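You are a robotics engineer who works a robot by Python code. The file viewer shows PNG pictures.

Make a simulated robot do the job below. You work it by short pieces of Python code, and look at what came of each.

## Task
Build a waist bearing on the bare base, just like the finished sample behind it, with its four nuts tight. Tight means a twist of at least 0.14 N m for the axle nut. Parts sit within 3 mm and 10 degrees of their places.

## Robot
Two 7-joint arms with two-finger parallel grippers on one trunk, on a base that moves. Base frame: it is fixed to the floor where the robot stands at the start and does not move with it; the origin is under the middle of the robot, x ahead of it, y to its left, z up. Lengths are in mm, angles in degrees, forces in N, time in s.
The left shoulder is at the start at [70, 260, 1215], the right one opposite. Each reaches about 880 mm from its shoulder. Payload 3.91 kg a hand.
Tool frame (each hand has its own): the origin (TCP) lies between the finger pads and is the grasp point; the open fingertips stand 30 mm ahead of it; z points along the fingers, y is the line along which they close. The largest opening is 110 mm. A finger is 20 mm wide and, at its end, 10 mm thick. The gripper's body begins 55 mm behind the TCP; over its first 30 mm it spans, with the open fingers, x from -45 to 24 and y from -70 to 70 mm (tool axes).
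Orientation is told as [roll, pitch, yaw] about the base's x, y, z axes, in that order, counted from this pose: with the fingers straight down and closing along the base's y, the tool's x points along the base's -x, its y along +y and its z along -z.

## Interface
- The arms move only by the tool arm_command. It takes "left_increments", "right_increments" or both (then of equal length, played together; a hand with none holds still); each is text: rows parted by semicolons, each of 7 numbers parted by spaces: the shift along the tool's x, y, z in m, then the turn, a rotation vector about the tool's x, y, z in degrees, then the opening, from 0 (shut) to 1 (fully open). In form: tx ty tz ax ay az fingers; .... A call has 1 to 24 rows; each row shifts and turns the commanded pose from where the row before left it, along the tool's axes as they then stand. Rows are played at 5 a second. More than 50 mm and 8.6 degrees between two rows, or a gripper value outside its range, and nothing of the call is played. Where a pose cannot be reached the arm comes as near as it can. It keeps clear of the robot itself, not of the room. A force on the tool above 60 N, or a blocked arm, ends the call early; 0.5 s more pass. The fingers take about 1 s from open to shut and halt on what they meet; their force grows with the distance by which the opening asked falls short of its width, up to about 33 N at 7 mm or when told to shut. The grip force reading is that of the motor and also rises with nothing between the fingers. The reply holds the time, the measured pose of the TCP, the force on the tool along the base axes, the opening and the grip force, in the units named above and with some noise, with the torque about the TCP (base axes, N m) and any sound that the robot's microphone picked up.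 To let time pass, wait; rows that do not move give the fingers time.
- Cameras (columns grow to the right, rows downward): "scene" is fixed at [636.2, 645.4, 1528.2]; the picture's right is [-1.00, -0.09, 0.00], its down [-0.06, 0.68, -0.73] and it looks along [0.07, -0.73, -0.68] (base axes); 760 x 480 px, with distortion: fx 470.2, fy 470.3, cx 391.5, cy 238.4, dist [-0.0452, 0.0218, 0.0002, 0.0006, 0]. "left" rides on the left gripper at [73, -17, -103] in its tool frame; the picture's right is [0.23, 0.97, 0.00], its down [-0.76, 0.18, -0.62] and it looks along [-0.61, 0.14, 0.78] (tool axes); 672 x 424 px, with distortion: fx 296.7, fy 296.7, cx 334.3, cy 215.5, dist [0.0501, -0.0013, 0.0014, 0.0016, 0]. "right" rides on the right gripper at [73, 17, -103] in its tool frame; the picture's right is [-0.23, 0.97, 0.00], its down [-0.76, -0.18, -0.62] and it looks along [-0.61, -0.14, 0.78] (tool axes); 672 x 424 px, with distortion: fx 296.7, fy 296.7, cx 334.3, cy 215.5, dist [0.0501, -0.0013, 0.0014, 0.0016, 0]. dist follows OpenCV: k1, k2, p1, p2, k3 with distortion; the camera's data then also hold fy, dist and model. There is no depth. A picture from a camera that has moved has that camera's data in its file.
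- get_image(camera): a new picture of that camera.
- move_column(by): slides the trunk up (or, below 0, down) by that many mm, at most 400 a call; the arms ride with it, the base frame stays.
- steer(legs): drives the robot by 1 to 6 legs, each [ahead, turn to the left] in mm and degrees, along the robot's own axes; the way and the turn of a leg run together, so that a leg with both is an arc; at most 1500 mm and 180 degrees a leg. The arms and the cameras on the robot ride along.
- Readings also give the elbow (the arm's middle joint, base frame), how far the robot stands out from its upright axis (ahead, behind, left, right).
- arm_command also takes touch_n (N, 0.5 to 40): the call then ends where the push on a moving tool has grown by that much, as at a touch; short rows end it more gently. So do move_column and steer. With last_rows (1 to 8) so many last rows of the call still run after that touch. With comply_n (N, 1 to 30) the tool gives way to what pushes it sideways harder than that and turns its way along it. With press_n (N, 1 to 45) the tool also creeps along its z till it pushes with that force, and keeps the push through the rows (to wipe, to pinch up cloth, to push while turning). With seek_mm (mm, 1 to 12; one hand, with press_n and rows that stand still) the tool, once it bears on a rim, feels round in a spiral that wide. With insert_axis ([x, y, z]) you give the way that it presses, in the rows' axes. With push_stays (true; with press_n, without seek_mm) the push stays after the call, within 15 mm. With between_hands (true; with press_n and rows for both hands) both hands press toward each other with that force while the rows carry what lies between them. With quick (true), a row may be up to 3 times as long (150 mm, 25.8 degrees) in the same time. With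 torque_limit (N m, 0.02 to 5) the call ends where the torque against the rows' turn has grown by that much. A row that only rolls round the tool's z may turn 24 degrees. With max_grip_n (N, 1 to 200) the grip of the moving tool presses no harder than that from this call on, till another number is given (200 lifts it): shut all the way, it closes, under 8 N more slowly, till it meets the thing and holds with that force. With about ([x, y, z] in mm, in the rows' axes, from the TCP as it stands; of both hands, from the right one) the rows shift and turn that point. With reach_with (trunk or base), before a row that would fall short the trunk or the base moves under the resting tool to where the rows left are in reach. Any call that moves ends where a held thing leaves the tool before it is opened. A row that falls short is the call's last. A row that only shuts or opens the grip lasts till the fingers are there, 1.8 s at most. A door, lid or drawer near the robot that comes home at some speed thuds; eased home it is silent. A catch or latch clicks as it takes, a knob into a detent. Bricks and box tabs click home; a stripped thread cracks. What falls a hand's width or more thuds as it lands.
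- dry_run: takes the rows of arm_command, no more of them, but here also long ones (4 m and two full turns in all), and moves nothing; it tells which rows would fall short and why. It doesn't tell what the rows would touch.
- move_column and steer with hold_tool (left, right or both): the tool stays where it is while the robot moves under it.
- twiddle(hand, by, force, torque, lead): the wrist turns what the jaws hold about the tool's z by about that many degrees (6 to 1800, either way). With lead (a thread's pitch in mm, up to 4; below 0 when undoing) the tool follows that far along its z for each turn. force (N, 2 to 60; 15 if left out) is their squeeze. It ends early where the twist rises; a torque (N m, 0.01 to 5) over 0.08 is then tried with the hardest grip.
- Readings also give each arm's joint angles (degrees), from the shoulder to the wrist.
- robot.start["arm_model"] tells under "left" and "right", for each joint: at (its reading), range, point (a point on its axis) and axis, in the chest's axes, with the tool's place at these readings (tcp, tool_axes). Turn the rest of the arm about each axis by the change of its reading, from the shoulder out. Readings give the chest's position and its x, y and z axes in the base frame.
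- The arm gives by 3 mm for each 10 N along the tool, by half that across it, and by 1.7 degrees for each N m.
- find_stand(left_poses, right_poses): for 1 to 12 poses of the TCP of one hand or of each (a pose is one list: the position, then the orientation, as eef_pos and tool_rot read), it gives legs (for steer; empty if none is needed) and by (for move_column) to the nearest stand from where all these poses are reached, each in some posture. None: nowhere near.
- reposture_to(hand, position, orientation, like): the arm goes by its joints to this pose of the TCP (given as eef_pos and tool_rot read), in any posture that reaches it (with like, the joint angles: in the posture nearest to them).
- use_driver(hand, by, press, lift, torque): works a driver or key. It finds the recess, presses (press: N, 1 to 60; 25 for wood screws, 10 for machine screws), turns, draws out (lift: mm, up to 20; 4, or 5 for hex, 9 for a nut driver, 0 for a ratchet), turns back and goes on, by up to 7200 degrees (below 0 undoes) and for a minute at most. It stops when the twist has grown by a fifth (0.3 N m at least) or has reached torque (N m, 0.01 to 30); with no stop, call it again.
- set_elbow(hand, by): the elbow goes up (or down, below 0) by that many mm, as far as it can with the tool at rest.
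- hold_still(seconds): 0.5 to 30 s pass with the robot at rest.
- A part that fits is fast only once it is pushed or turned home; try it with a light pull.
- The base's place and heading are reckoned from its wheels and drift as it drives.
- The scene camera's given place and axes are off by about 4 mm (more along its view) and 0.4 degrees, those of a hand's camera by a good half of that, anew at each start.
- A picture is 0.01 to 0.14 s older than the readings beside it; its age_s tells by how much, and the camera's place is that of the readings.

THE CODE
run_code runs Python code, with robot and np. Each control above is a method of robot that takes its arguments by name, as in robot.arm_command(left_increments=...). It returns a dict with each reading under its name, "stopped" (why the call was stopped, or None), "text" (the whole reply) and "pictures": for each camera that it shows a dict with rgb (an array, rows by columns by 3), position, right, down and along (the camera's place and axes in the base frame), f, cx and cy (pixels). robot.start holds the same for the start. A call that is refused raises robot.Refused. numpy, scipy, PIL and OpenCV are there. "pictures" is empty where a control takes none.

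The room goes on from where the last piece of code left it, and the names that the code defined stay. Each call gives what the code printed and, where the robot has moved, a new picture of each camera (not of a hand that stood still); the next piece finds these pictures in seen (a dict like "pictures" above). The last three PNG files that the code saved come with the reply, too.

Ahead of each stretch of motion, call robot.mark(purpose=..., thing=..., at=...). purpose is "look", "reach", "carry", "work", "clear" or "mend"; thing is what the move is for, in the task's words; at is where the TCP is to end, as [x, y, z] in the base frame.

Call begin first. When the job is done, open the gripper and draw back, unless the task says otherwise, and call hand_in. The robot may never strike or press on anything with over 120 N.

Request:
begin()

```text
The code runs in /workdir/runs/start0.
time_s: 0.0
left_eef_pos: [544.5, 262.0, 1120.6]
left_tool_rot: [0.0, 0.0, -0.1]
left_force: [0.0, 0.4, -0.1]
left_ft_torque: [0.01, 0.0, -0.02]
left_finger_gap: 110.2
left_gripper_force: 0.0
left_joint angles: [122.3, 30.2, -111.8, 94.3, -83.7, 27.2, 150.4]
left_elbow: [366.9, 428.6, 1387.3]
right_eef_pos: [358.4, -145.4, 1138.4]
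right_tool_rot: [0.1, -0.1, 0.1]
right_force: [-0.1, 0.2, 1.3]
right_ft_torque: [-0.04, -0.01, 0.0]
right_finger_gap: 110.2
right_gripper_force: 0.0
right_joint angles: [129.6, 24.9, -95.7, 134.9, -71.0, 32.9, -156.2]
right_elbow: [345.5, -390.0, 1437.6]
trunk travel left (down, up): [-725.0, 215.0]
robot x, y, heading: [-2.5, 0.3, 0.0]
stands out: [596.0, 284.0, 504.0, 459.0]
chest position: [-0.0, 1.2, 1214.4]
chest axes: [[1.0, 0.0, -0.0002], [0.0, 1.0, 0.0], [0.0002, 0.0, 1.0]]
at 0 s; pictures: scene, right, left
```

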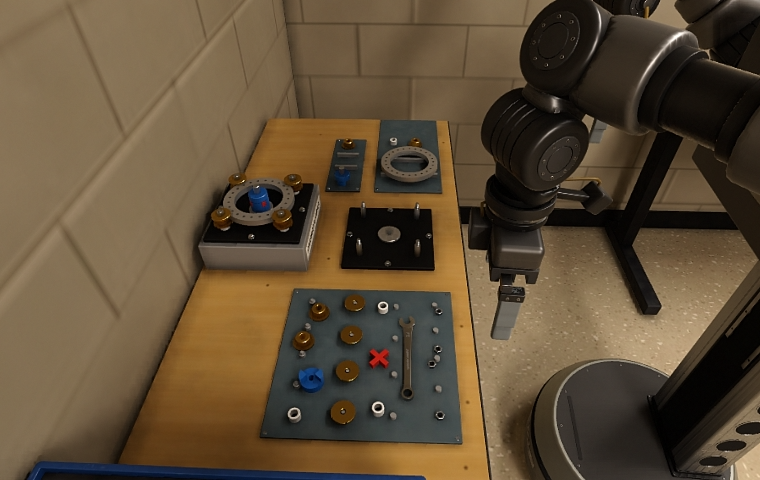

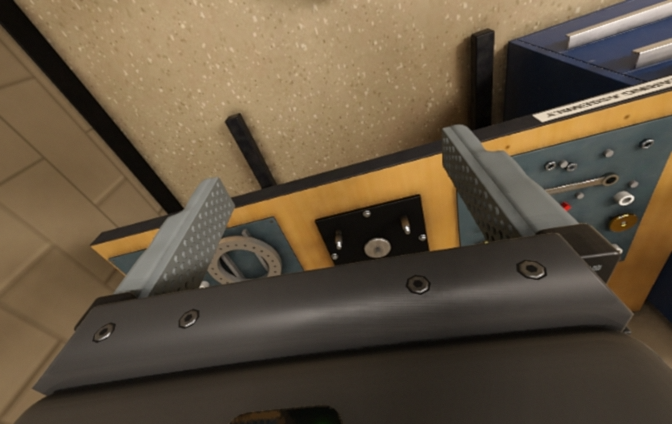

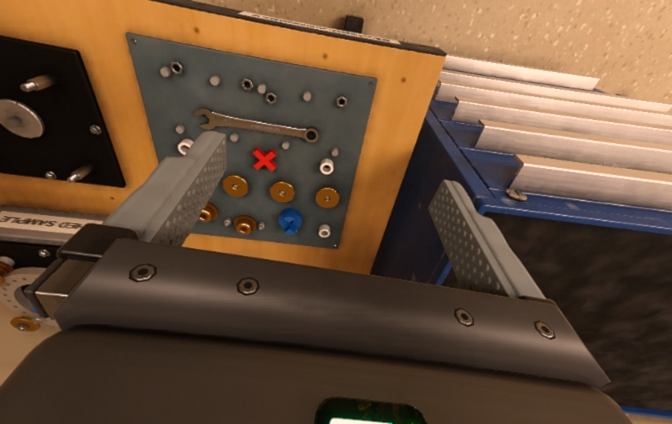

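```python
import numpy as np, cv2
from PIL import Image
print(robot.start.keys())
for k,v in robot.start['pictures'].items():
    print(k,{a:(b if a!='rgb' else b.shape) for a,b in v.items()})
print(robot.start['arm_model'])
print(robot.start['text'])
def crop(p,x0,y0,x1,y1,s,name):
    im=Image.fromarray(p['rgb'] if isinstance(p,dict) else p).crop((x0,y0,x1,y1)).resize((int((x1-x0)*s),int((y1-y0)*s)),Image.BICUBIC)
    im.save(name)
P=robot.start['pictures']
crop(P['scene'],190,160,330,280,8,'a.png')
crop(P['scene'],310,110,460,280,6,'b.png')
crop(P['scene'],250,280,470,450,5,'c.png')
```

```text
dict_keys(['stopped', 'text', 'time_s', 'left_eef_pos', 'left_tool_rot', 'left_force', 'left_ft_torque', 'left_finger_gap', 'left_gripper_force', 'left_joint angles', 'left_elbow', 'right_eef_pos', 'right_tool_rot', 'right_force', 'right_ft_torque', 'right_finger_gap', 'right_gripper_force', 'right_joint angles', 'right_elbow', 'trunk travel left (down, up)', 'robot x, y, heading', 'stands out', 'chest position', 'chest axes', 'pictures', 'arm_model'])
scene {'position': array([ 636.2,  645.4, 1528.2]), 'right': array([-0.9956, -0.0937,  0.    ]), 'down': array([-0.064 ,  0.6809, -0.7296]), 'along': array([ 0.0683, -0.7264, -0.6839]), 'f': 470.2, 'cx': 391.5, 'cy': 238.4, 'fy': 470.3, 'dist': array([-0.0452,  0.0218,  0.0002,  0.0006,  0.    ]), 'model': 'radial', 'age_s': 0.114, 'rgb': (480, 760, 3)}
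right {'position': array([ 283.7, -129.3, 1242. ]), 'right': array([0.2272, 0.9739, 0.0011]), 'down': array([ 0.7618, -0.1784,  0.6228]), 'along': array([ 0.6067, -0.1407, -0.7824]), 'f': 296.7, 'cx': 334.3, 'cy': 215.5, 'fy': 296.7, 'dist': array([ 0.0501, -0.0013,  0.0014,  0.0016,  0.    ]), 'model': 'radial', 'age_s': 0.043, 'rgb': (424, 672, 3)}
left {'position': array([ 471.2,  245.5, 1223.2]), 'right': array([-0.2276,  0.9738,  0.001 ]), 'down': array([0.7622, 0.1776, 0.6226]), 'along': array([ 0.6061,  0.1424, -0.7826]), 'f': 296.7, 'cx': 334.3, 'cy': 215.5, 'fy': 296.7, 'dist': array([ 0.0501, -0.0013,  0.0014,  0.0016,  0.    ]), 'model': 'radial', 'age_s': 0.021, 'rgb': (424, 672, 3)}
{'left': {'at': [122.31, 30.18, -111.77, 94.34, -83.65, 27.15, 150.35], 'range': [[-66.0, 170.0], [-23.0, 147.0], [-147.0, 147.0], [2.0, 144.0], [-84.0, 84.0], [-115.0, 115.0], [-172.0, 172.0]], 'point': [[69.8, 187.7, 0.1], [69.8, 260.1, 0.1], [152.7, 317.2, 52.6], [364.6, 425.4, 173.0], [512.9, 244.5, 164.3], [543.6, 262.0, 95.3], [543.6, 262.0, 40.3]], 'axis': [[0.0, -1.0, 0.0], [-0.5347, 0.0, 0.8451], [-0.7305, -0.5026, -0.4622], [0.339, 0.3206, -0.8845], [-0.7733, -0.4404, -0.4561], [-0.495, 0.8689, 0.0002], [0.0004, -0.0001, 1.0]], 'slides': [False, False, False, False, False, False, False], 'tcp': [543.6, 262.0, -94.7], 'tool_axes': [[-1.0, -0.0004, 0.0004], [-0.0004, 1.0, 0.0001], [-0.0004, 0.0001, -1.0]]}, 'right': {'at': [129.59, 24.89, -95.66, 134.85, -70.97, 32.89, -156.15], 'range': [[-66.0, 170.0], [-23.0, 147.0], [-147.0, 147.0], [2.0, 144.0], [-84.0, 84.0], [-115.0, 115.0], [-172.0, 172.0]], 'point': [[69.8, -187.8, 0.1], [69.8, -260.2, 0.1], [149.1, -308.0, 65.7], [346.2, -391.5, 224.8], [319.0, -163.6, 178.5], [357.6, -146.4, 113.4], [357.7, -146.3, 58.4]], 'axis':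 [[0.0, -1.0, 0.0], [0.6375, 0.0, -0.7705], [0.6989, -0.4209, 0.5782], [-0.6024, 0.0895, 0.7932], [0.7674, 0.3383, 0.5446], [-0.4041, 0.9147, 0.0011], [0.0013, 0.0018, -1.0]], 'slides': [False, False, False, False, False, False, False], 'tcp': [357.9, -146.1, -76.6], 'tool_axes': [[-1.0, 0.0003, -0.0013], [0.0002, 1.0, 0.0018], [0.0013, 0.0018, -1.0]]}}
time_s: 0.0
left_eef_pos: [544.5, 262.0, 1120.6]
left_tool_rot: [0.0, 0.0, -0.1]
left_force: [0.0, 0.4, -0.1]
left_ft_torque: [0.01, 0.0, -0.02]
left_finger_gap: 110.2
left_gripper_force: 0.0
left_joint angles: [122.3, 30.2, -111.8, 94.3, -83.7, 27.2, 150.4]
left_elbow: [366.9, 428.6, 1387.3]
right_eef_pos: [358.4, -145.4, 1138.4]
right_tool_rot: [0.1, -0.1, 0.1]
right_force: [-0.1, 0.2, 1.3]
right_ft_torque: [-0.04, -0.01, 0.0]
right_finger_gap: 110.2
right_gripper_force: 0.0
right_joint angles: [129.6, 24.9, -95.7, 134.9, -71.0, 32.9, -156.2]
right_elbow: [345.5, -390.0, 1437.6]
trunk travel left (down, up): [-725.0, 215.0]
robot x, y, heading: [-2.5, 0.3, 0.0]
stands out: [596.0, 284.0, 504.0, 459.0]
chest position: [-0.0, 1.2, 1214.4]
chest axes: [[1.0, 0.0, -0.0002], [0.0, 1.0, 0.0], [0.0002, 0.0, 1.0]]
at 0 s; pictures: a.png, b.png, c.png
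```

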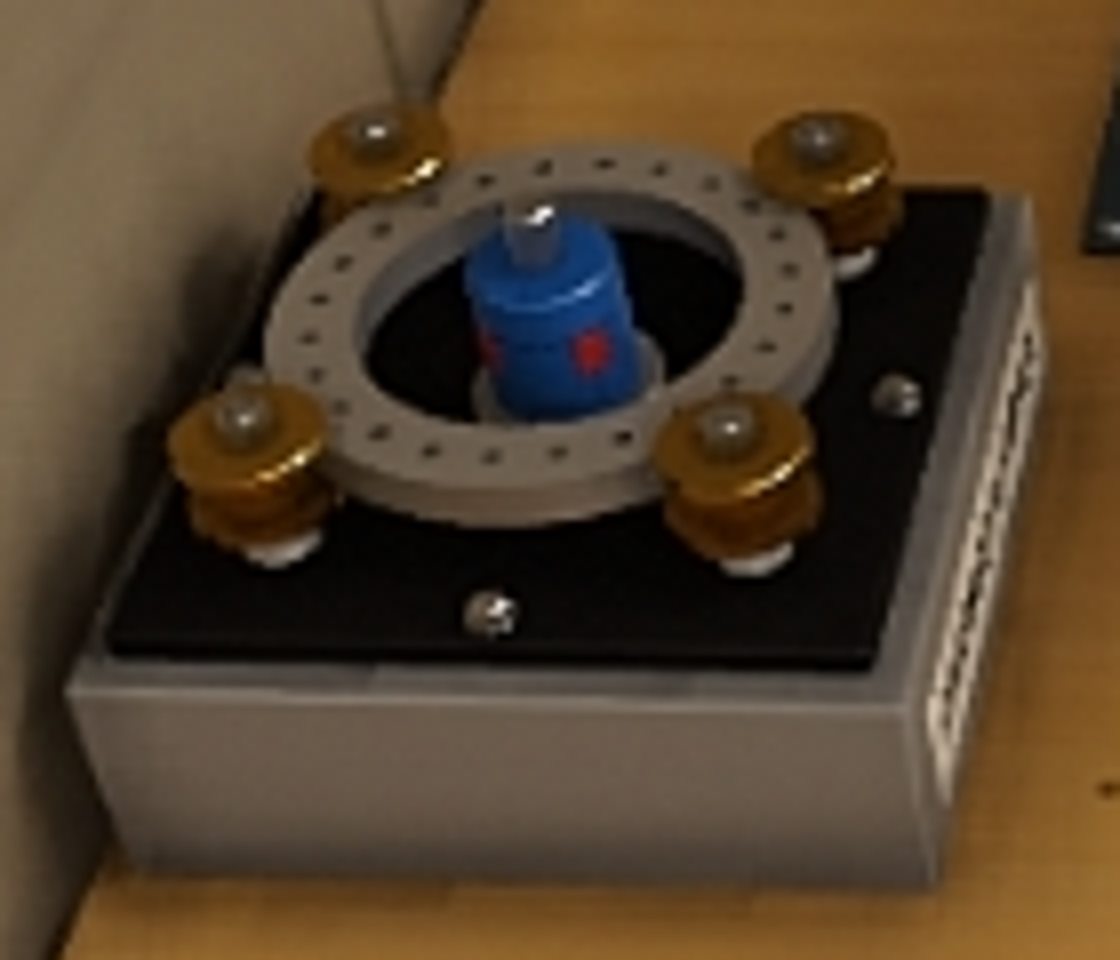

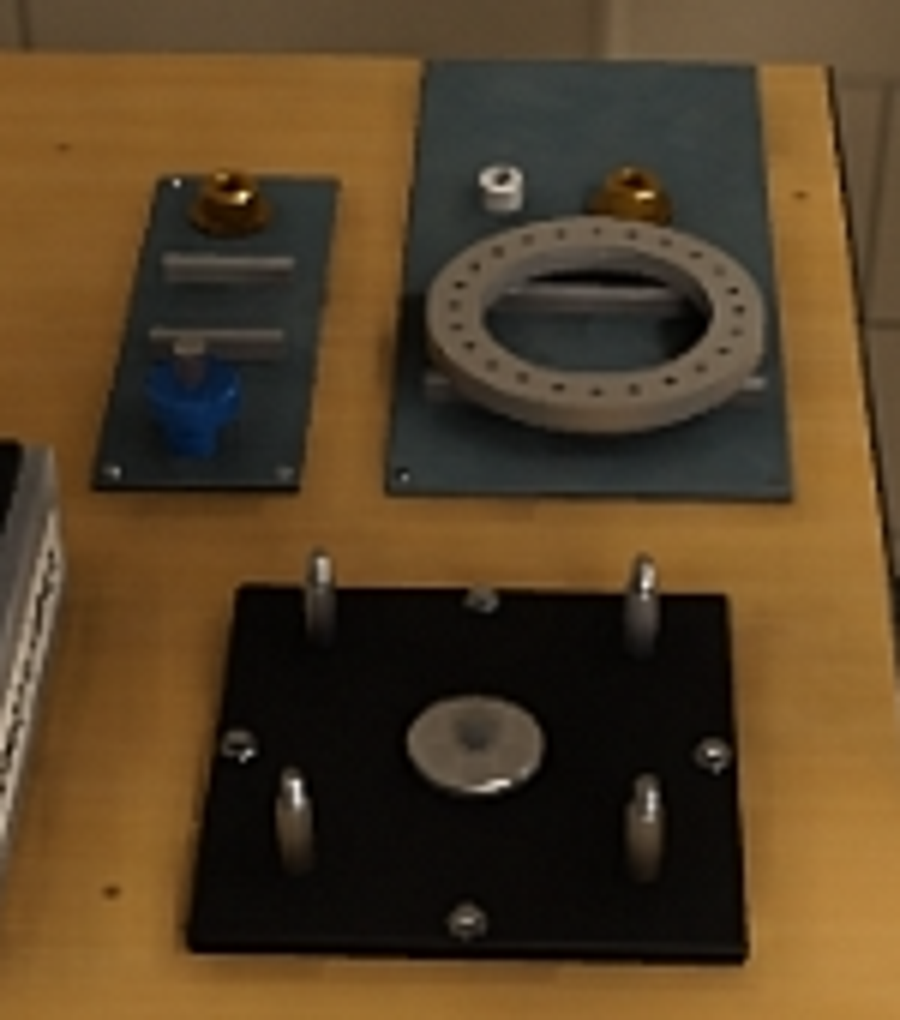

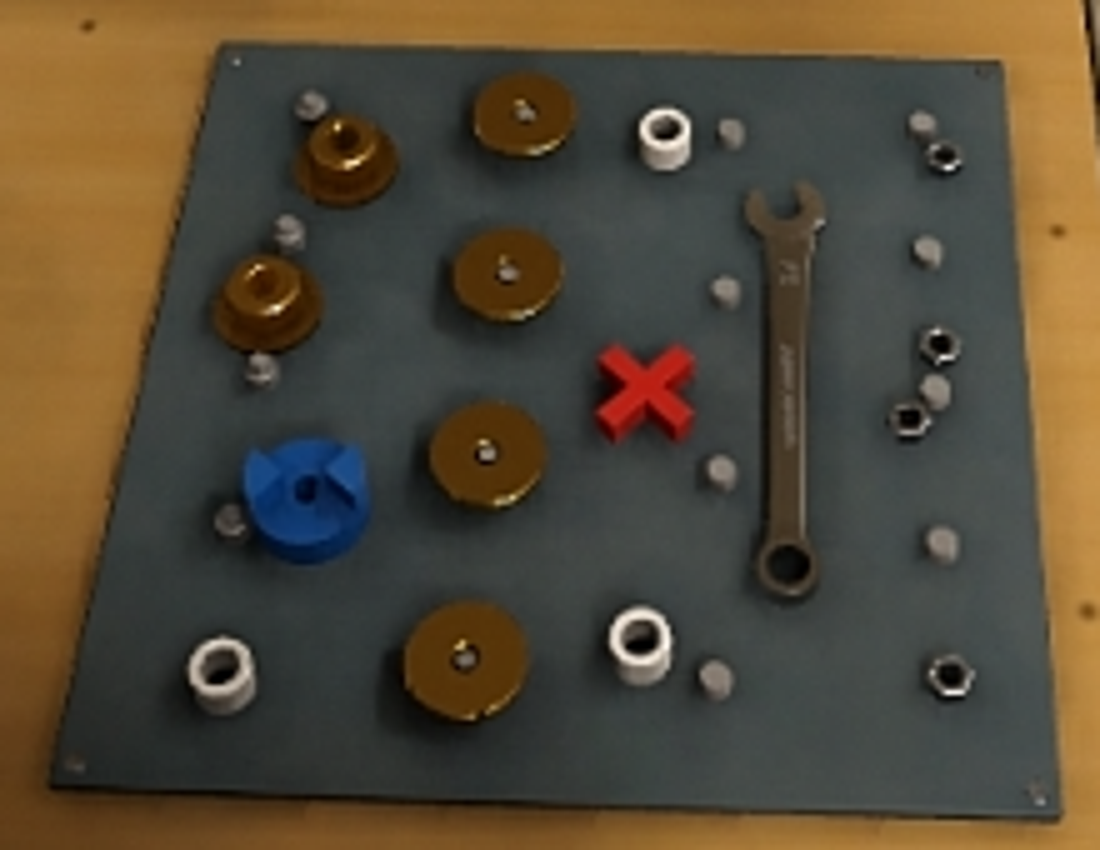

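```python
def grab(cam,n=1):
    ims=[];
    for i in range(n):
        r=robot.get_image(camera=cam); p=r['pictures'][cam]; ims.append(p['rgb'].astype(float))
    p=dict(p); p['rgb']=np.clip(np.mean(ims,0),0,255).astype(np.uint8); return p
S0=grab('scene',8); L0=grab('left',4); R0=grab('right',4)
crop(L0,0,0,400,280,3,'a.png')
crop(R0,180,100,660,310,3,'b.png')
g=(255*(S0['rgb']/255.)**0.6).astype(np.uint8)
crop(g,200,165,320,250,10,'c.png')
```

```text
at 0 s; pictures: a.png, b.png, c.png
```

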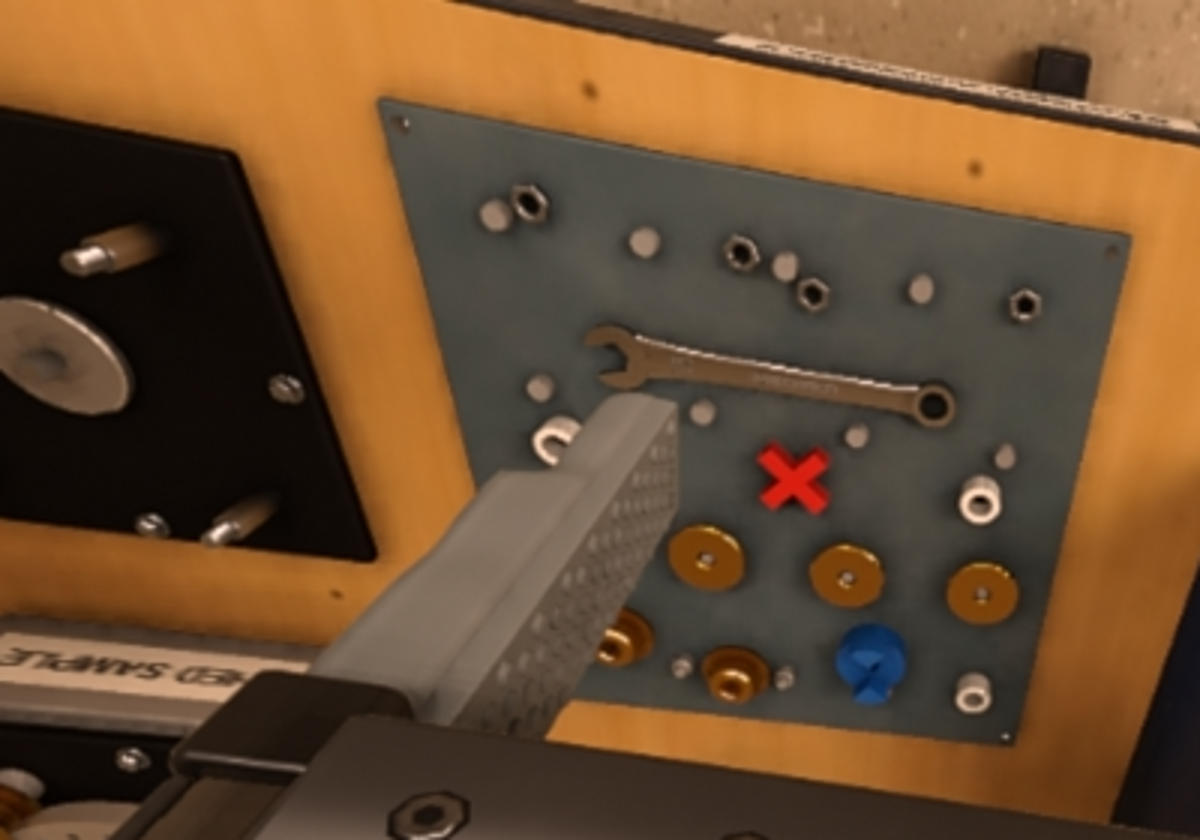

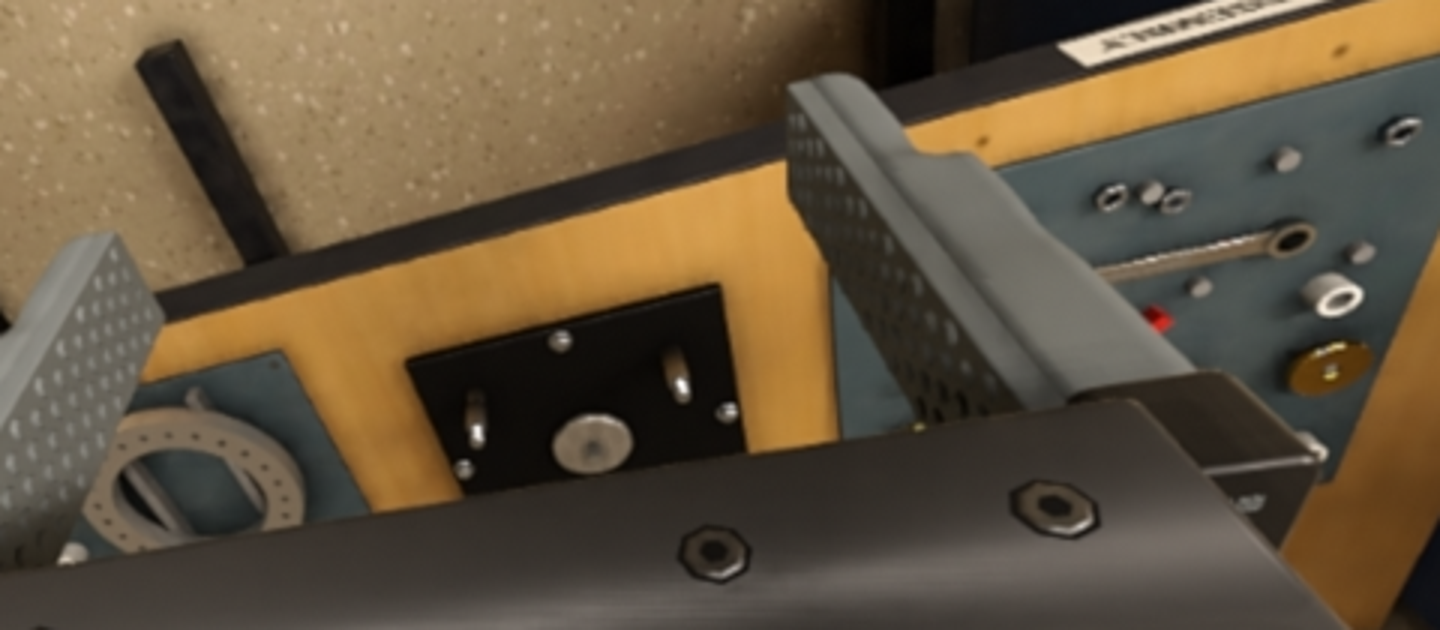

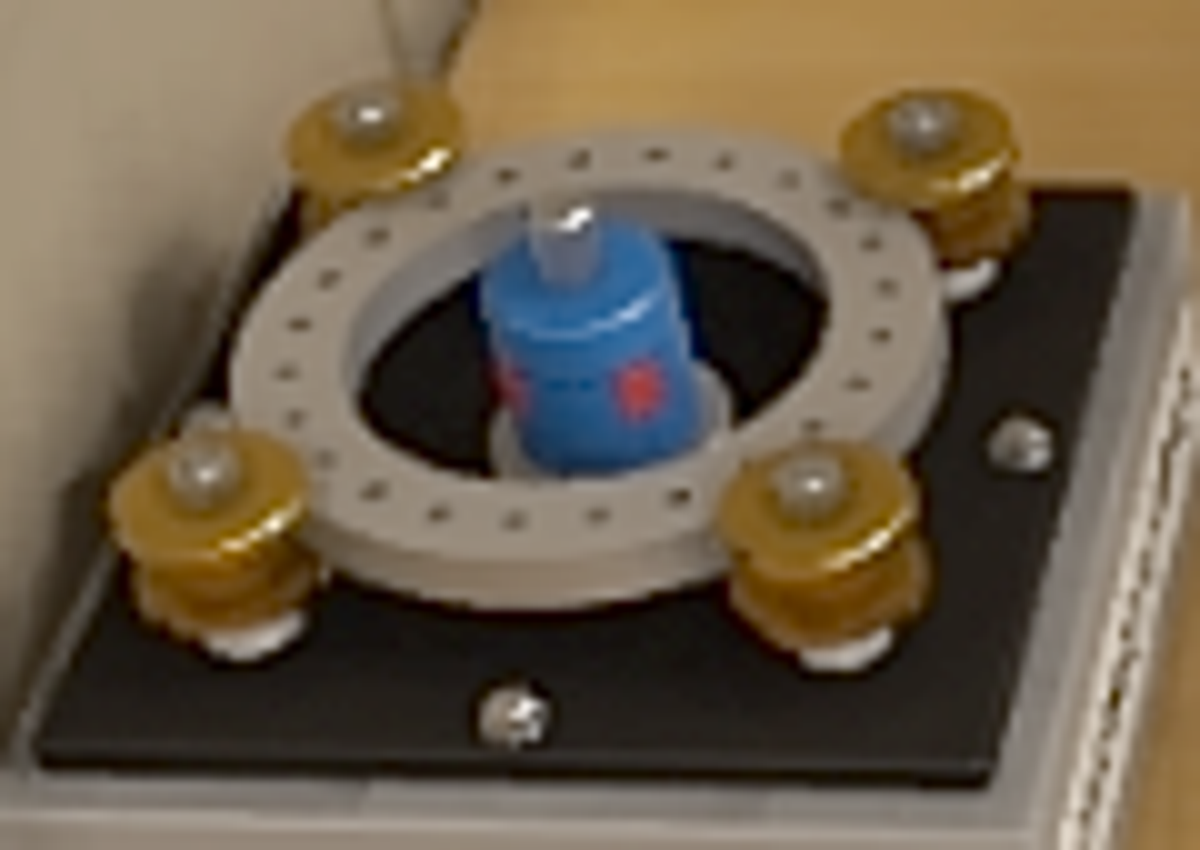

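```python
def Kof(p): return np.array([[p['f'],0,p['cx']],[0,p.get('fy',p['f']),p['cy']],[0,0,1.]])
def Rof(p):
    R=np.array([p['right'],p['down'],p['along']],float)
    U,_,V=np.linalg.svd(R); return U@V
def ray(p,u,v):
    x=cv2.undistortPoints(np.array([[[u,v]]],float),Kof(p),np.array(p['dist'],float))[0,0]
    d=Rof(p).T@np.array([x[0],x[1],1]); return np.array(p['position'],float),d/np.linalg.norm(d)
def proj(p,X):
    X=np.atleast_2d(np.array(X,float)); Xc=(X-p['position'])@Rof(p).T
    uv,_=cv2.projectPoints(Xc,np.zeros(3),np.zeros(3),Kof(p),np.array(p['dist'],float)); return uv[:,0].squeeze()
def onz(p,u,v,z):
    o,d=ray(p,u,v); return o+d*(z-o[2])/d[2]
def tri(*obs):
    A=np.zeros((3,3));b=np.zeros(3);rs=[]
    for p,u,v in obs:
        o,d=ray(p,u,v);M=np.eye(3)-np.outer(d,d);A+=M;b+=M@o;rs.append((o,M))
    X=np.linalg.solve(A,b); return X,[round(float(np.linalg.norm(M@(X-o))),1) for o,M in rs]
np.set_printoptions(precision=1,suppress=True,linewidth=150)
def cs(x,y,x0,y0,s): return (x0+x/s-0.5,y0+y/s-0.5)
c=lambda x,y:(S0,)+cs(x,y,250,280,5)
b=lambda x,y:(S0,)+cs(x,y,310,110,6)
l=lambda x,y:(L0,)+cs(x,y,0,0,3)
r=lambda x,y:(R0,)+cs(x,y,180,100,3)
F={'matscrew near y-':(c(985,70),l(402,124)),'matscrew near y+':(c(1038,795),l(1111,251)),'matscrew far y+':(c(75,765),l(1006,737)),
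'nut1':(c(943,156),l(530,202)),'nut2':(c(940,345),l(741,253),r(1112,197)),'nut3':(c(909,418),l(813,294),r(1175,200)),'nut4':(c(950,676),l(1025,305),r(1402,131)),
'ringend':(c(787,565),l(934,405),r(1292,240)),'spider':(c(647,384),l(794,483)),'sp a':(c(640,630),l(980,503),r(1339,298)),'sp b':(c(222,661),l(973,699)),
'disc4':(c(465,659),l(982,595),r(1331,372)),'disc3':(c(487,453),l(847,579)),'disc2':(c(508,271),l(706,560)),
'screw y+':(b(466,920),l(286,388),r(727,411)),'screw near':(b(713,754),r(560,341)),'screw y-':(b(481,601),r(463,469)),'screw far':(b(239,744),l(150,525)),
'stud near y+':(b(647,785),l(75,262),r(684,394)),'stud far y+':(b(292,777),l(212,537)),'stud near y-':(b(644,562),r(478,440)),
'center':(b(476,733),l(43,361),r(594,450)),
'plate corner':(b(747,955),l(235,152),r(720,285))}
for k,v in F.items(): print(k,*tri(*v))
```

```text
matscrew near y- [585.4  31.5 812.2] [2.0, 2.0]
matscrew near y+ [565.9 317.9 801.3] [2.2, 2.2]
matscrew far y+ [866.  339.8 805.3] [0.7, 0.7]
nut1 [601.4  76.9 813.6] [2.3, 2.3]
nut2 [601.6 157.7 804.5] [3.0, 3.5, 1.3]
nut3 [611.5 189.6 804.8] [2.7, 3.5, 1.5]
nut4 [594.6 284.2 805. ] [2.2, 3.0, 1.4]
ringend [649.7 251.9 808.6] [2.2, 2.8, 1.5]
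spider [701.9 193.  821. ] [1.9, 1.9]
sp a [694.2 283.6 814.4] [1.6, 3.1, 2.2]
sp b [823.6 309.3 822.3] [0.6, 0.6]
disc4 [750.4 297.3 815. ] [2.7, 2.8, 2.1]
disc3 [752.9 225.8 822.1] [1.9, 1.9]
disc2 [756.9 152.1 823.4] [1.9, 1.9]
screw y+ [714.8 -48.6 803.9] [4.2, 4.2, 2.2]
screw near [ 628.5 -146.9  803.2] [3.3, 3.3]
screw y- [ 725.2 -231.2  802.7] [4.2, 4.2]
screw far [ 802.7 -116.7  819.4] [1.5, 1.5]
stud near y+ [653.8 -80.2 846.2] [4.5, 4.4, 2.0]
stud far y+ [772.4 -59.2 857.9] [0.7, 0.7]
stud near y- [ 659.2 -206.7  846.5] [3.3, 3.3]
center [ 720.5 -138.5  813.5] [5.2, 4.6, 2.7]
plate corner [615.  -46.3 797.5] [4.7, 4.1, 2.5]
at 0 s; pictures: none, as the robot has not moved
```

```python
a=lambda x,y:(S0,)+cs(x,y,200,165,10)
for k,o,z in [('ring',b(596,312),828),('sp r',b(501,180),820),('roller r1',b(632,180),820),('roller r2',b(230,182),820),('uphub shaft top',b(188,348),850),('uphub',b(193,385),830),
 ('roller l1',c(345,137),820),('roller l2',c(263,279),820),('lowhub',c(308,487),818),('sp c',c(665,124),820),('disc1',c(525,111),820),
 ('stud1',b(647,785),850),('stud2',b(292,777),850),('stud3',b(644,562),850),('stud4',b(321,558),850),
 ('pl',b(747,955),803),('pl',b(190,943),803),('pl',b(238,588),803),('pl',b(727,597),803),
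 ('table near',(S0,491,479),798),('table near',(S0,449,121),798),('table far',(S0,268,119),798),('table far',(S0,120,460),798),
 ('s1',a(815,485),920),('s2',a(203,472),920),('s3',a(925,122),920),('s4',a(370,113),920),
 ('sample box',(S0,)+cs(910,705,190,160,8),865),('sample box',(S0,)+cs(935,885,190,160,8),798),
 ('feet',(R0,234,118),30),('feet',(R0,483,33),30),('feet',(L0,354,17),30),('cab',(R0,510,42),50)]:
    print(k,onz(*o,z))
print(robot.find_stand(left_poses=[[830,310,830,0,0,0],[595,80,830,0,0,0],[595,285,830,0,0,0],[785,-200,850,0,0,0],[660,-200,850,0,0,0],[830,70,830,0,0,0]],
 right_poses=[[840,-540,830,0,0,0],[640,-400,830,0,0,0],[785,-75,850,0,0,0],[660,-75,850,0,0,0]]))
```

```text
ring [ 688.4 -398.3  828. ]
sp r [ 741.3 -517.   820. ]
roller r1 [ 679.4 -522.9  820. ]
roller r2 [ 869.1 -503.5  820. ]
uphub shaft top [ 855.5 -322.9  850. ]
uphub [ 855.1 -324.5  830. ]
roller l1 [827.9  96.6 820. ]
roller l2 [844.2 163.7 820. ]
lowhub [810.3 243.9 818. ]
sp c [706.9  78.7 820. ]
disc1 [761.3  77.5 820. ]
stud1 [649.4 -74.1 850. ]
stud2 [773.7 -66.5 850. ]
stud3 [ 657.2 -198.   850. ]
stud4 [ 780.4 -188.9  850. ]
pl [610.6 -40.3 803. ]
pl [806.7 -27.6 803. ]
pl [ 821.2 -224.4  803. ]
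pl [ 624.1 -237.2  803. ]
table near [513.9 374.3 798. ]
table near [ 581.2 -678.2  798. ]
table far [1146.8 -639.7  798. ]
table far [1076.8  402.5  798. ]
s1 [925.5 -54.2 920. ]
s2 [1051.   -46.8  920. ]
s3 [ 934.3 -178.2  920. ]
s4 [1058.6 -170.7  920. ]
sample box [877.7 -15.1 865. ]
sample box [879.8 -15.3 798. ]
feet [ 630.6 -632.3   30. ]
feet [557.9 332.   30. ]
feet [562.3 334.2  30. ]
cab [603.5 414.9  50. ]
{'stopped': None, 'text': 'legs: [[0.0, -18.4], [474.3, 0.0], [0.0, 18.4]]\nby: 100.0', 'legs': [[0.0, -18.4], [474.3, 0.0], [0.0, 18.4]], 'by': 100.0, 'pictures': {}}
at 0 s; pictures: scene
```

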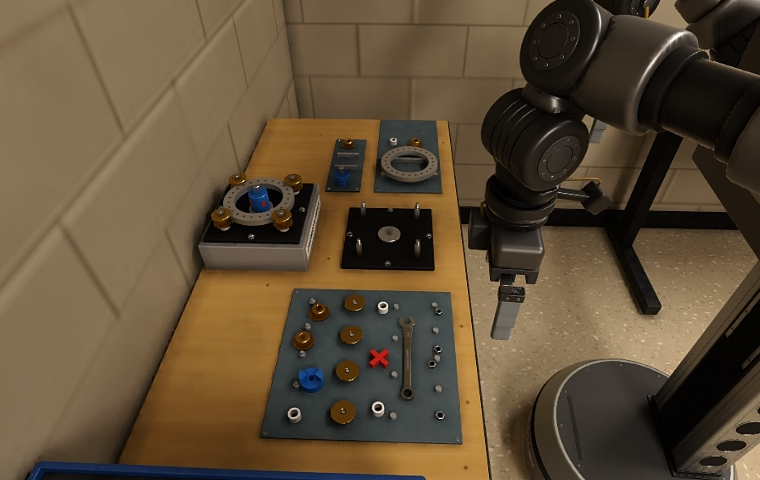

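```python
from scipy.spatial.transform import Rotation as Ro
from scipy.optimize import least_squares
AM=robot.start['arm_model']
R_DOWN=np.diag([-1.,1,-1])
def rot(rpy): return Ro.from_euler('xyz',rpy,degrees=True).as_matrix()@R_DOWN
def rpy(R): return Ro.from_matrix(R@R_DOWN.T).as_euler('xyz',degrees=True)
def rodr(w,th):
    K=np.array([[0,-w[2],w[1]],[w[2],0,-w[0]],[-w[1],w[0],0]]); return np.eye(3)+np.sin(th)*K+(1-np.cos(th))*K@K
AMn={h:dict(at=np.array(AM[h]['at']),pt=np.array(AM[h]['point']),ax=np.array([np.array(x)/np.linalg.norm(x) for x in AM[h]['axis']]),rng=np.array(AM[h]['range']),tcp=np.array(AM[h]['tcp']),R=np.array(AM[h]['tool_axes']).T) for h in AM}
def fk(h,q,full=False):
    m=AMn[h];R=np.eye(3);t=np.zeros(3);pts=[];axs=[]
    for i in range(7):
        pts.append(R@m['pt'][i]+t);axs.append(R@m['ax'][i])
        Ri=rodr(m['ax'][i],np.radians(q[i]-m['at'][i])); ti=m['pt'][i]-Ri@m['pt'][i]
        t=R@ti+t;R=R@Ri
    if full: return R@m['tcp']+t,R@m['R'],np.array(pts),np.array(axs)
    return R@m['tcp']+t,R@m['R']
def ik(h,p,R,q0,margin=3,it=60):
    m=AMn[h];q=np.array(q0,float);lo=m['rng'][:,0]+margin;hi=m['rng'][:,1]-margin;q=np.clip(q,lo,hi)
    for k in range(it):
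        P_,R_,pts,axs=fk(h,q,True)
        e=np.r_[(p-P_)/200,Ro.from_matrix(R@R_.T).as_rotvec()]
        if np.linalg.norm(e)<1e-3: break
        J=np.r_[np.cross(axs,P_-pts).T/200,axs.T]
        free=np.ones(7)
        for _ in range(3):
            Jf=J*free; dq=Jf.T@np.linalg.solve(Jf@Jf.T+1e-3*np.eye(6),e); dq=np.degrees(dq)
            dq*=min(1,15/max(1e-9,abs(dq).max()))
            bad=((q+dq<lo)&(q<=lo+1e-6))|((q+dq>hi)&(q>=hi-1e-6))
            if not bad.any(): break
            free[bad]=0
        q=np.clip(q+dq,lo,hi)
    return q,np.linalg.norm(e)*200
print(onz(S0,528,425,250),onz(S0,535,425,300),onz(S0,648,400,300),onz(S0,672,470,300))
for h in ['left']:
  for dz in [-100,-200,-300,-400]:
    print('tcp z rel chest',dz)
    for y in [500,400,300,200,100,0,-100,-200]:
        s=''
        for x in range(250,750,50):
            q,e=ik(h,np.array([x,y,dz]),rot([0,0,0]),AMn[h]['at'])
            s+=(' %5d'%q[6] if e<1 else '     .')
        print('%5d'%y,s)
```

```text
[310.2  15.3 250. ] [304.1  38.3 300. ] [-24.7 -62.6 300. ] [-29.  128.8 300. ]
tcp z rel chest -100
  500      .     .     .     .     .   118   111   102     .     .
  400      .     .   156   150   144   137   129   120   108     .
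  300      .     .     .     .   163   154   145   135   122     .
  200      .     .     .     .     .   167   156   145   132     .
  100      .     .     .     .     .     .   163   150   135     .
    0      .     .     .     .     .     .   164   149     .     .
 -100      .     .     .     .     .     .     .     .     .     .
 -200      .     .     .     .     .     .     .     .     .     .
tcp z rel chest -200
  500      .     .     .   130   126   121   115   108    97     .
  400      .     .   159   153   146   140   133   125   116     .
  300      .     .     .     .   165   157   148   140   129   115
  200      .     .     .     .     .   169   160   150   139   124
  100      .     .     .     .     .     .   167   156   143     .
    0      .     .     .     .     .     .   167   157   152     .
 -100      .     .     .     .     .     .     .     .     .     .
 -200      .     .     .     .     .     .     .     .     .     .
tcp z rel chest -300
  500      .   131   130   128   125   121   117   111   103     .
  400      .     .   155   150   145   139   133   127   119     .
  300      .     .     .     .   163   155   148   140   131   120
  200      .     .     .     .     .   168   159   150   140   128
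  100      .     .     .     .     .     .   167   157   145     .
    0      .     .     .     .     .     .   166   158   156     .
 -100      .     .     .     .     .     .     .     .     .     .
 -200      .     .     .     .     .     .     .     .     .     .
tcp z rel chest -400
  500    121   123   124   124   122   120   116   112   109     .
  400    148   148   146   143   139   135   131   126   118     .
  300      .     .   168   162   156   150   144   138   130     .
  200      .     .     .     .   168   162   155   147   138     .
  100      .     .     .     .     .   166   162   153   142     .
    0      .     .     .     .     .   166   164   154     .     .
 -100      .     .     .     .     .   162     .     .     .     .
 -200      .     .     .     .     .     .     .     .     .     .
at 0 s; pictures: none, as the robot has not moved
```

```python
print('stand foot',onz(S0,652,314,20),onz(S0,610,235,20))
LP={'nut1':(601,77),'nut3':(611,190),'nut4':(595,284),'spb':(824,309),'rl2':(844,164),'rl1':(828,97),'s1':(649,-74),'s2':(774,-66),'s3':(657,-198),'s4':(780,-189)}
RP={'ring':(688,-335),'spr':(741,-517),'rr1':(679,-523),'rr2':(869,-503),'uph':(855,-323),'s1':(649,-74),'s2':(774,-66),'s3':(657,-198),'s4':(780,-189)}
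for st in [(260,-120,1214),(290,-120,1214),(270,-120,1140)]:
    print(st)
    for h,PP in (('left',LP),('right',RP)):
        for k,(x,y) in PP.items():
            out=''
            for z in (835,930):
                q,e=ik(h,np.array([x-st[0],y-st[1],z-st[2]]),rot([0,0,-60]),AMn[h]['at'])
                out+='  '+str(np.round(q).astype(int))+(' FAIL' if e>1 else '')
            print(' ',h,k,out)
```

```text
stand foot [-303.9 -610.2   20. ] [ -247.5 -1077.7    20. ]
(260, -120, 1214)
  left nut1   [  89   25 -120  133  -67  -21  134]  [ 121   13 -144  141  -37  -10  138] FAIL
  left nut3   [  91   47 -123  132  -64  -20  109]  [ 115   45 -134  141  -60   -7  117]
  left nut4   [  95   65 -127  129  -62  -18   88]  [ 111   68 -123  138  -76   -4   97]
  left spb   [  97   41 -133   78  -53   12   70]  [ 109   43 -132   84  -63   16   70]
  left rl2   [  95   26 -129   80  -55   10   86]  [ 106   28 -126   87  -62   15   88]
  left rl1   [  95   20 -126   84  -56    8   95]  [ 105   22 -123   91  -63   14   98]
  left s1   [  91    2 -117  112  -65   -9  137]  [ 102    4 -110  120  -68    2  144]
  left s2   [  93    2 -121   87  -60    4  115]  [ 103    4 -116   93  -65   12  119]
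  left s3   [  91  -16 -116   91  -63    0  137]  [ 103  -14 -109   98  -66    9  142]
  left s4   [  91  -17 -123   65  -60   15  115]  [ 102  -15 -117   72  -64   20  119]
  right ring   [  90   30 -117  117  -66  -12 -126]  [ 103   31 -114  125  -70    0 -119]
  right spr   [  92   51 -118  101  -63   -4 -162]  [ 105   53 -117  107  -73    4 -158]
  right rr1   [  92   58 -119  113  -64  -10 -157]  [ 106   61 -118  121  -75    0 -152]
  right rr2   [  95   31 -133   68  -53   18 -168]  [ 106   33 -133   75  -60   22 -167]
  right uph   [  90   18 -117   74  -64    7 -152]  [ 100   20 -115   81  -70   13 -149]
  right s1   [  90  -11 -115   98  -65   -3 -102]  [ 102   -9 -108  106  -67    6  -96]
  right s2   [  89  -13 -117   68  -65    9 -127]  [ 100  -11 -112   76  -69   16 -122]
  right s3   [  90    8 -116  114  -66  -10 -106]  [ 102    9 -110  122  -68    1  -99]
  right s4   [  90    6 -115   86  -65    2 -130]  [ 101    7 -112   93  -69   10 -125]
(290, -120, 1214)
  left nut1   [  87   23 -121  139  -70  -25  141]  [ 120   11 -144  141  -36   -7  140] FAIL
  left nut3   [  89   48 -123  137  -66  -24  114]  [ 119   42 -144  141  -51   -6  115] FAIL
  left nut4   [  93   68 -127  134  -64  -22   90]  [ 126   67 -144  141  -66   -6   96] FAIL
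  left spb   [  98   45 -132   86  -54    8   72]  [ 110   47 -130   92  -64   12   73]
  left rl2   [  96   29 -127   89  -56    6   90]  [ 106   31 -124   95  -63   12   92]
  left rl1   [  95   23 -125   92  -57    3   99]  [ 105   25 -121   99  -64   10  102]
  left s1   [  90    1 -116  117  -66  -12  144]  [ 102    2 -109  125  -68    0  151]
  left s2   [  93    3 -119   94  -61    1  120]  [ 103    6 -114  101  -65    9  124]
  left s3   [  91  -17 -116   96  -64   -2  142]  [ 103  -15 -108  104  -67    7  148]
  left s4   [  92  -15 -121   73  -60   10  121]  [ 103  -13 -115   80  -65   17  124]
  right ring   [  90   30 -117  123  -66  -15 -120]  [ 103   32 -114  131  -70   -3 -113]
  right spr   [  92   55 -119  107  -64   -7 -159]  [ 105   57 -117  114  -74    2 -154]
  right rr1   [  99   59 -132  120  -58  -12 -154]  [ 115   61 -130  127  -69   -1 -148]
  right rr2   [  94   37 -125   77  -58   10 -168]  [ 102   40 -118   82  -71   12 -168]
  right uph   [  90   21 -116   83  -64    3 -147]  [ 101   23 -115   90  -70   10 -143]
  right s1   [  90  -12 -115  103  -65   -5  -96]  [ 103  -11 -108  111  -67    5  -89]
  right s2   [  89  -12 -116   76  -65    5 -121]  [ 101  -10 -111   84  -68   13 -116]
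  right s3   [  90    6 -117  119  -66  -13 -100]  [ 103    8 -110  128  -68   -1  -92]
  right s4   [  90    7 -115   93  -65   -1 -124]  [ 101    8 -111  100  -69    7 -119]
(270, -120, 1140)
  left nut1   [ 116   12 -144  141  -38  -14  139] FAIL  [ 135   13 -144  141  -32    8  138] FAIL
  left nut3   [ 116   40 -144  141  -51  -13  116]  [ 135   41 -144  141  -52    9  116] FAIL
  left nut4   [ 107   69 -124  138  -74   -9   96]  [ 129   69 -125  141  -81   11   98] FAIL
  left spb   [ 106   44 -131   86  -61   14   71]  [ 118   44 -130   88  -70   20   70]
  left rl2   [ 104   29 -126   88  -61   13   89]  [ 114   30 -124   91  -68   20   89]
  left rl1   [ 103   23 -123   92  -62   11   99]  [ 113   24 -120   95  -68   19   99]
  left s1   [ 100    3 -111  120  -67   -2  145]  [ 111    6 -103  124  -69   11  148]
  left s2   [ 101    4 -116   95  -64    9  120]  [ 111    6 -111   98  -68   18  121]
  left s3   [ 100  -15 -110   99  -66    6  143]  [ 112  -12 -103  102  -68   17  145]
  left s4   [ 100  -15 -118   74  -63   18  120]  [ 111  -13 -113   77  -68   26  121]
  right ring   [ 100   31 -115  126  -69   -4 -118]  [ 113   33 -110  130  -72   10 -115]
  right spr   [ 102   54 -118  108  -71    1 -157]  [ 116   54 -117  112  -79   11 -155]
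  right rr1   [ 103   61 -118  122  -73   -3 -152]  [ 121   61 -121  126  -79   10 -149]
  right rr2   [ 103   35 -130   77  -61   18 -167]  [ 115   34 -132   79  -67   25 -168]
  right uph   [  98   21 -115   83  -69   10 -148]  [ 108   21 -114   85  -75   18 -147]
  right s1   [ 100  -10 -110  106  -67    3  -95]  [ 112   -8 -103  110  -68   15  -92]
  right s2   [  98  -11 -113   77  -68   13 -121]  [ 109  -10 -108   80  -72   22 -119]
  right s3   [ 100    8 -112  122  -68   -3  -98]  [ 112   11 -105  126  -69   11  -95]
  right s4   [  98    7 -113   94  -68    7 -124]  [ 109    9 -109   97  -72   17 -122]
at 0 s; pictures: none, as the robot has not moved
```

```python
VIEWS={'S0':S0,'L0':L0,'R0':R0}
robot.mark(purpose='reach',thing='the bench with the bare base and the parts',at=[786,152,1120])
r_=robot.steer(legs=[[50,-30],[168,0],[50,30]])
print(r_['text'])
```

```text
time_s: 4.5
left_eef_pos: [782.3, 153.8, 1121.0]
left_tool_rot: [0.0, 0.0, 0.0]
left_force: [-0.2, -0.8, 0.3]
left_ft_torque: [-0.01, 0.03, -0.02]
left_finger_gap: 110.2
left_gripper_force: 0.1
left_joint angles: [122.3, 30.2, -111.6, 94.3, -83.8, 27.1, 150.3]
left_elbow: [605.6, 315.2, 1388.9]
right_eef_pos: [596.6, -254.2, 1138.6]
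right_tool_rot: [0.2, -0.1, 0.1]
right_force: [-0.3, 0.0, 0.1]
right_ft_torque: [-0.02, 0.05, -0.01]
right_finger_gap: 110.2
right_gripper_force: 0.1
right_joint angles: [129.5, 24.9, -95.6, 134.8, -71.1, 32.9, -156.2]
right_elbow: [588.0, -499.8, 1439.3]
trunk travel left (down, up): [-725.0, 215.0]
robot x, y, heading: [237.0, -108.0, 0.1]
stands out: [596.0, 284.0, 502.0, 460.0]
chest position: [238.6, -110.1, 1214.8]
chest axes: [[1.0, 0.0012, 0.0003], [-0.0012, 1.0, 0.001], [-0.0003, -0.001, 1.0]]
at 5 s; pictures: scene, right, left
```

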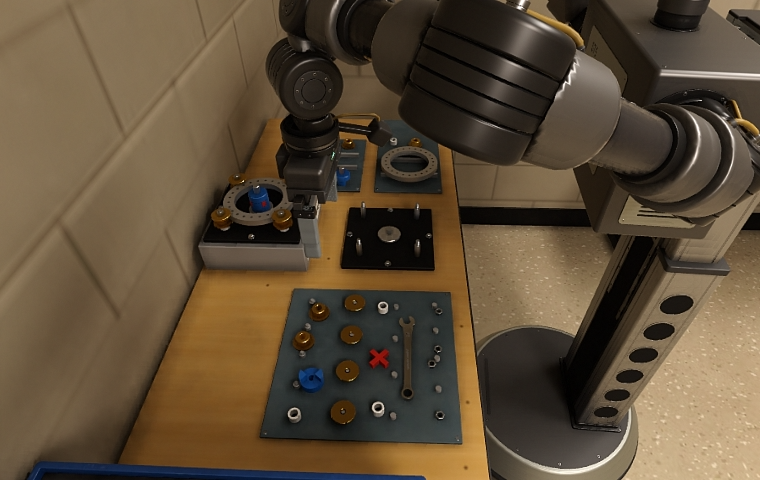

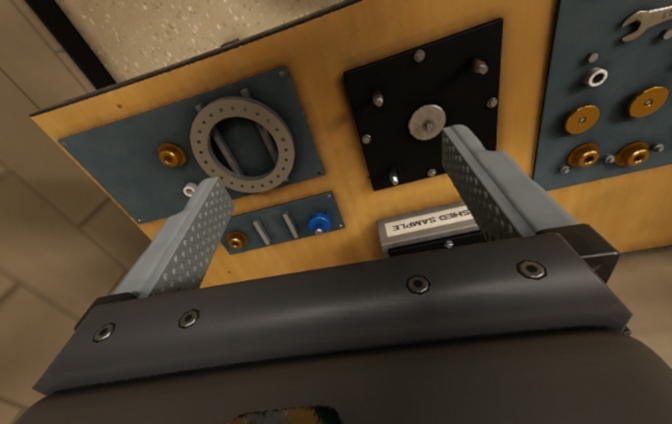

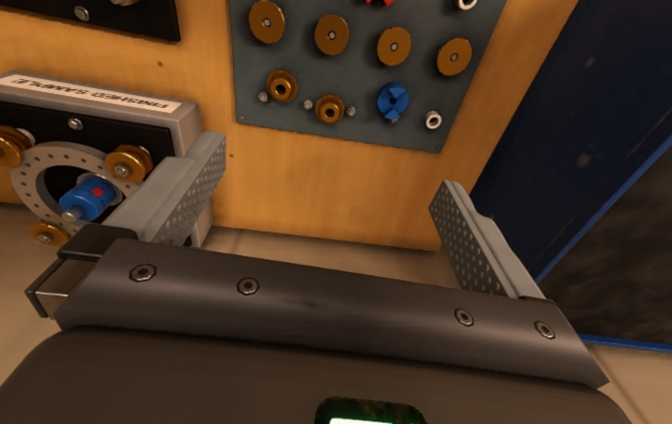

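```python
def grab(cam,n=4):
    ims=[];ps=[];rs=[]
    for i in range(n):
        r=robot.get_image(camera=cam); p=r['pictures'][cam]; ims.append(p['rgb'].astype(float)); ps.append(p); rs.append(r)
    p=dict(p); p['rgb']=np.clip(np.round(np.mean(ims,0)),0,255).astype(np.uint8)
    p['all_pos']=np.array([q['position'] for q in ps])
    for k in ('position','right','down','along'): p[k]=np.mean([q[k] for q in ps],0)
    p['cam']=cam; p['reply']={k:v for k,v in r.items() if k!='pictures'}
    return p
L1=grab('left',6);R1=grab('right',6);S1=grab('scene',4)
VIEWS.update(L1=L1,R1=R1,S1=S1)
print(L1['all_pos'],L1['reply'])
def gam(p,g=0.7): return (255*(p['rgb']/255.)**g).astype(np.uint8)
crop(gam(L1),0,100,180,260,7,'a.png')
crop(gam(L1),220,0,500,160,5,'b.png')
crop(gam(R1),140,10,520,270,3.6,'c.png')
```

```text
[[ 707.8  135.5 1222.3]
 [ 707.8  135.5 1222.3]
 [ 707.8  135.5 1222.3]
 [ 707.8  135.5 1222.3]
 [ 707.8  135.5 1222.3]
 [ 707.8  135.5 1222.3]] {'stopped': None, 'text': 'taken', 'taken': ''}
at 5 s; pictures: a.png, b.png, c.png
```

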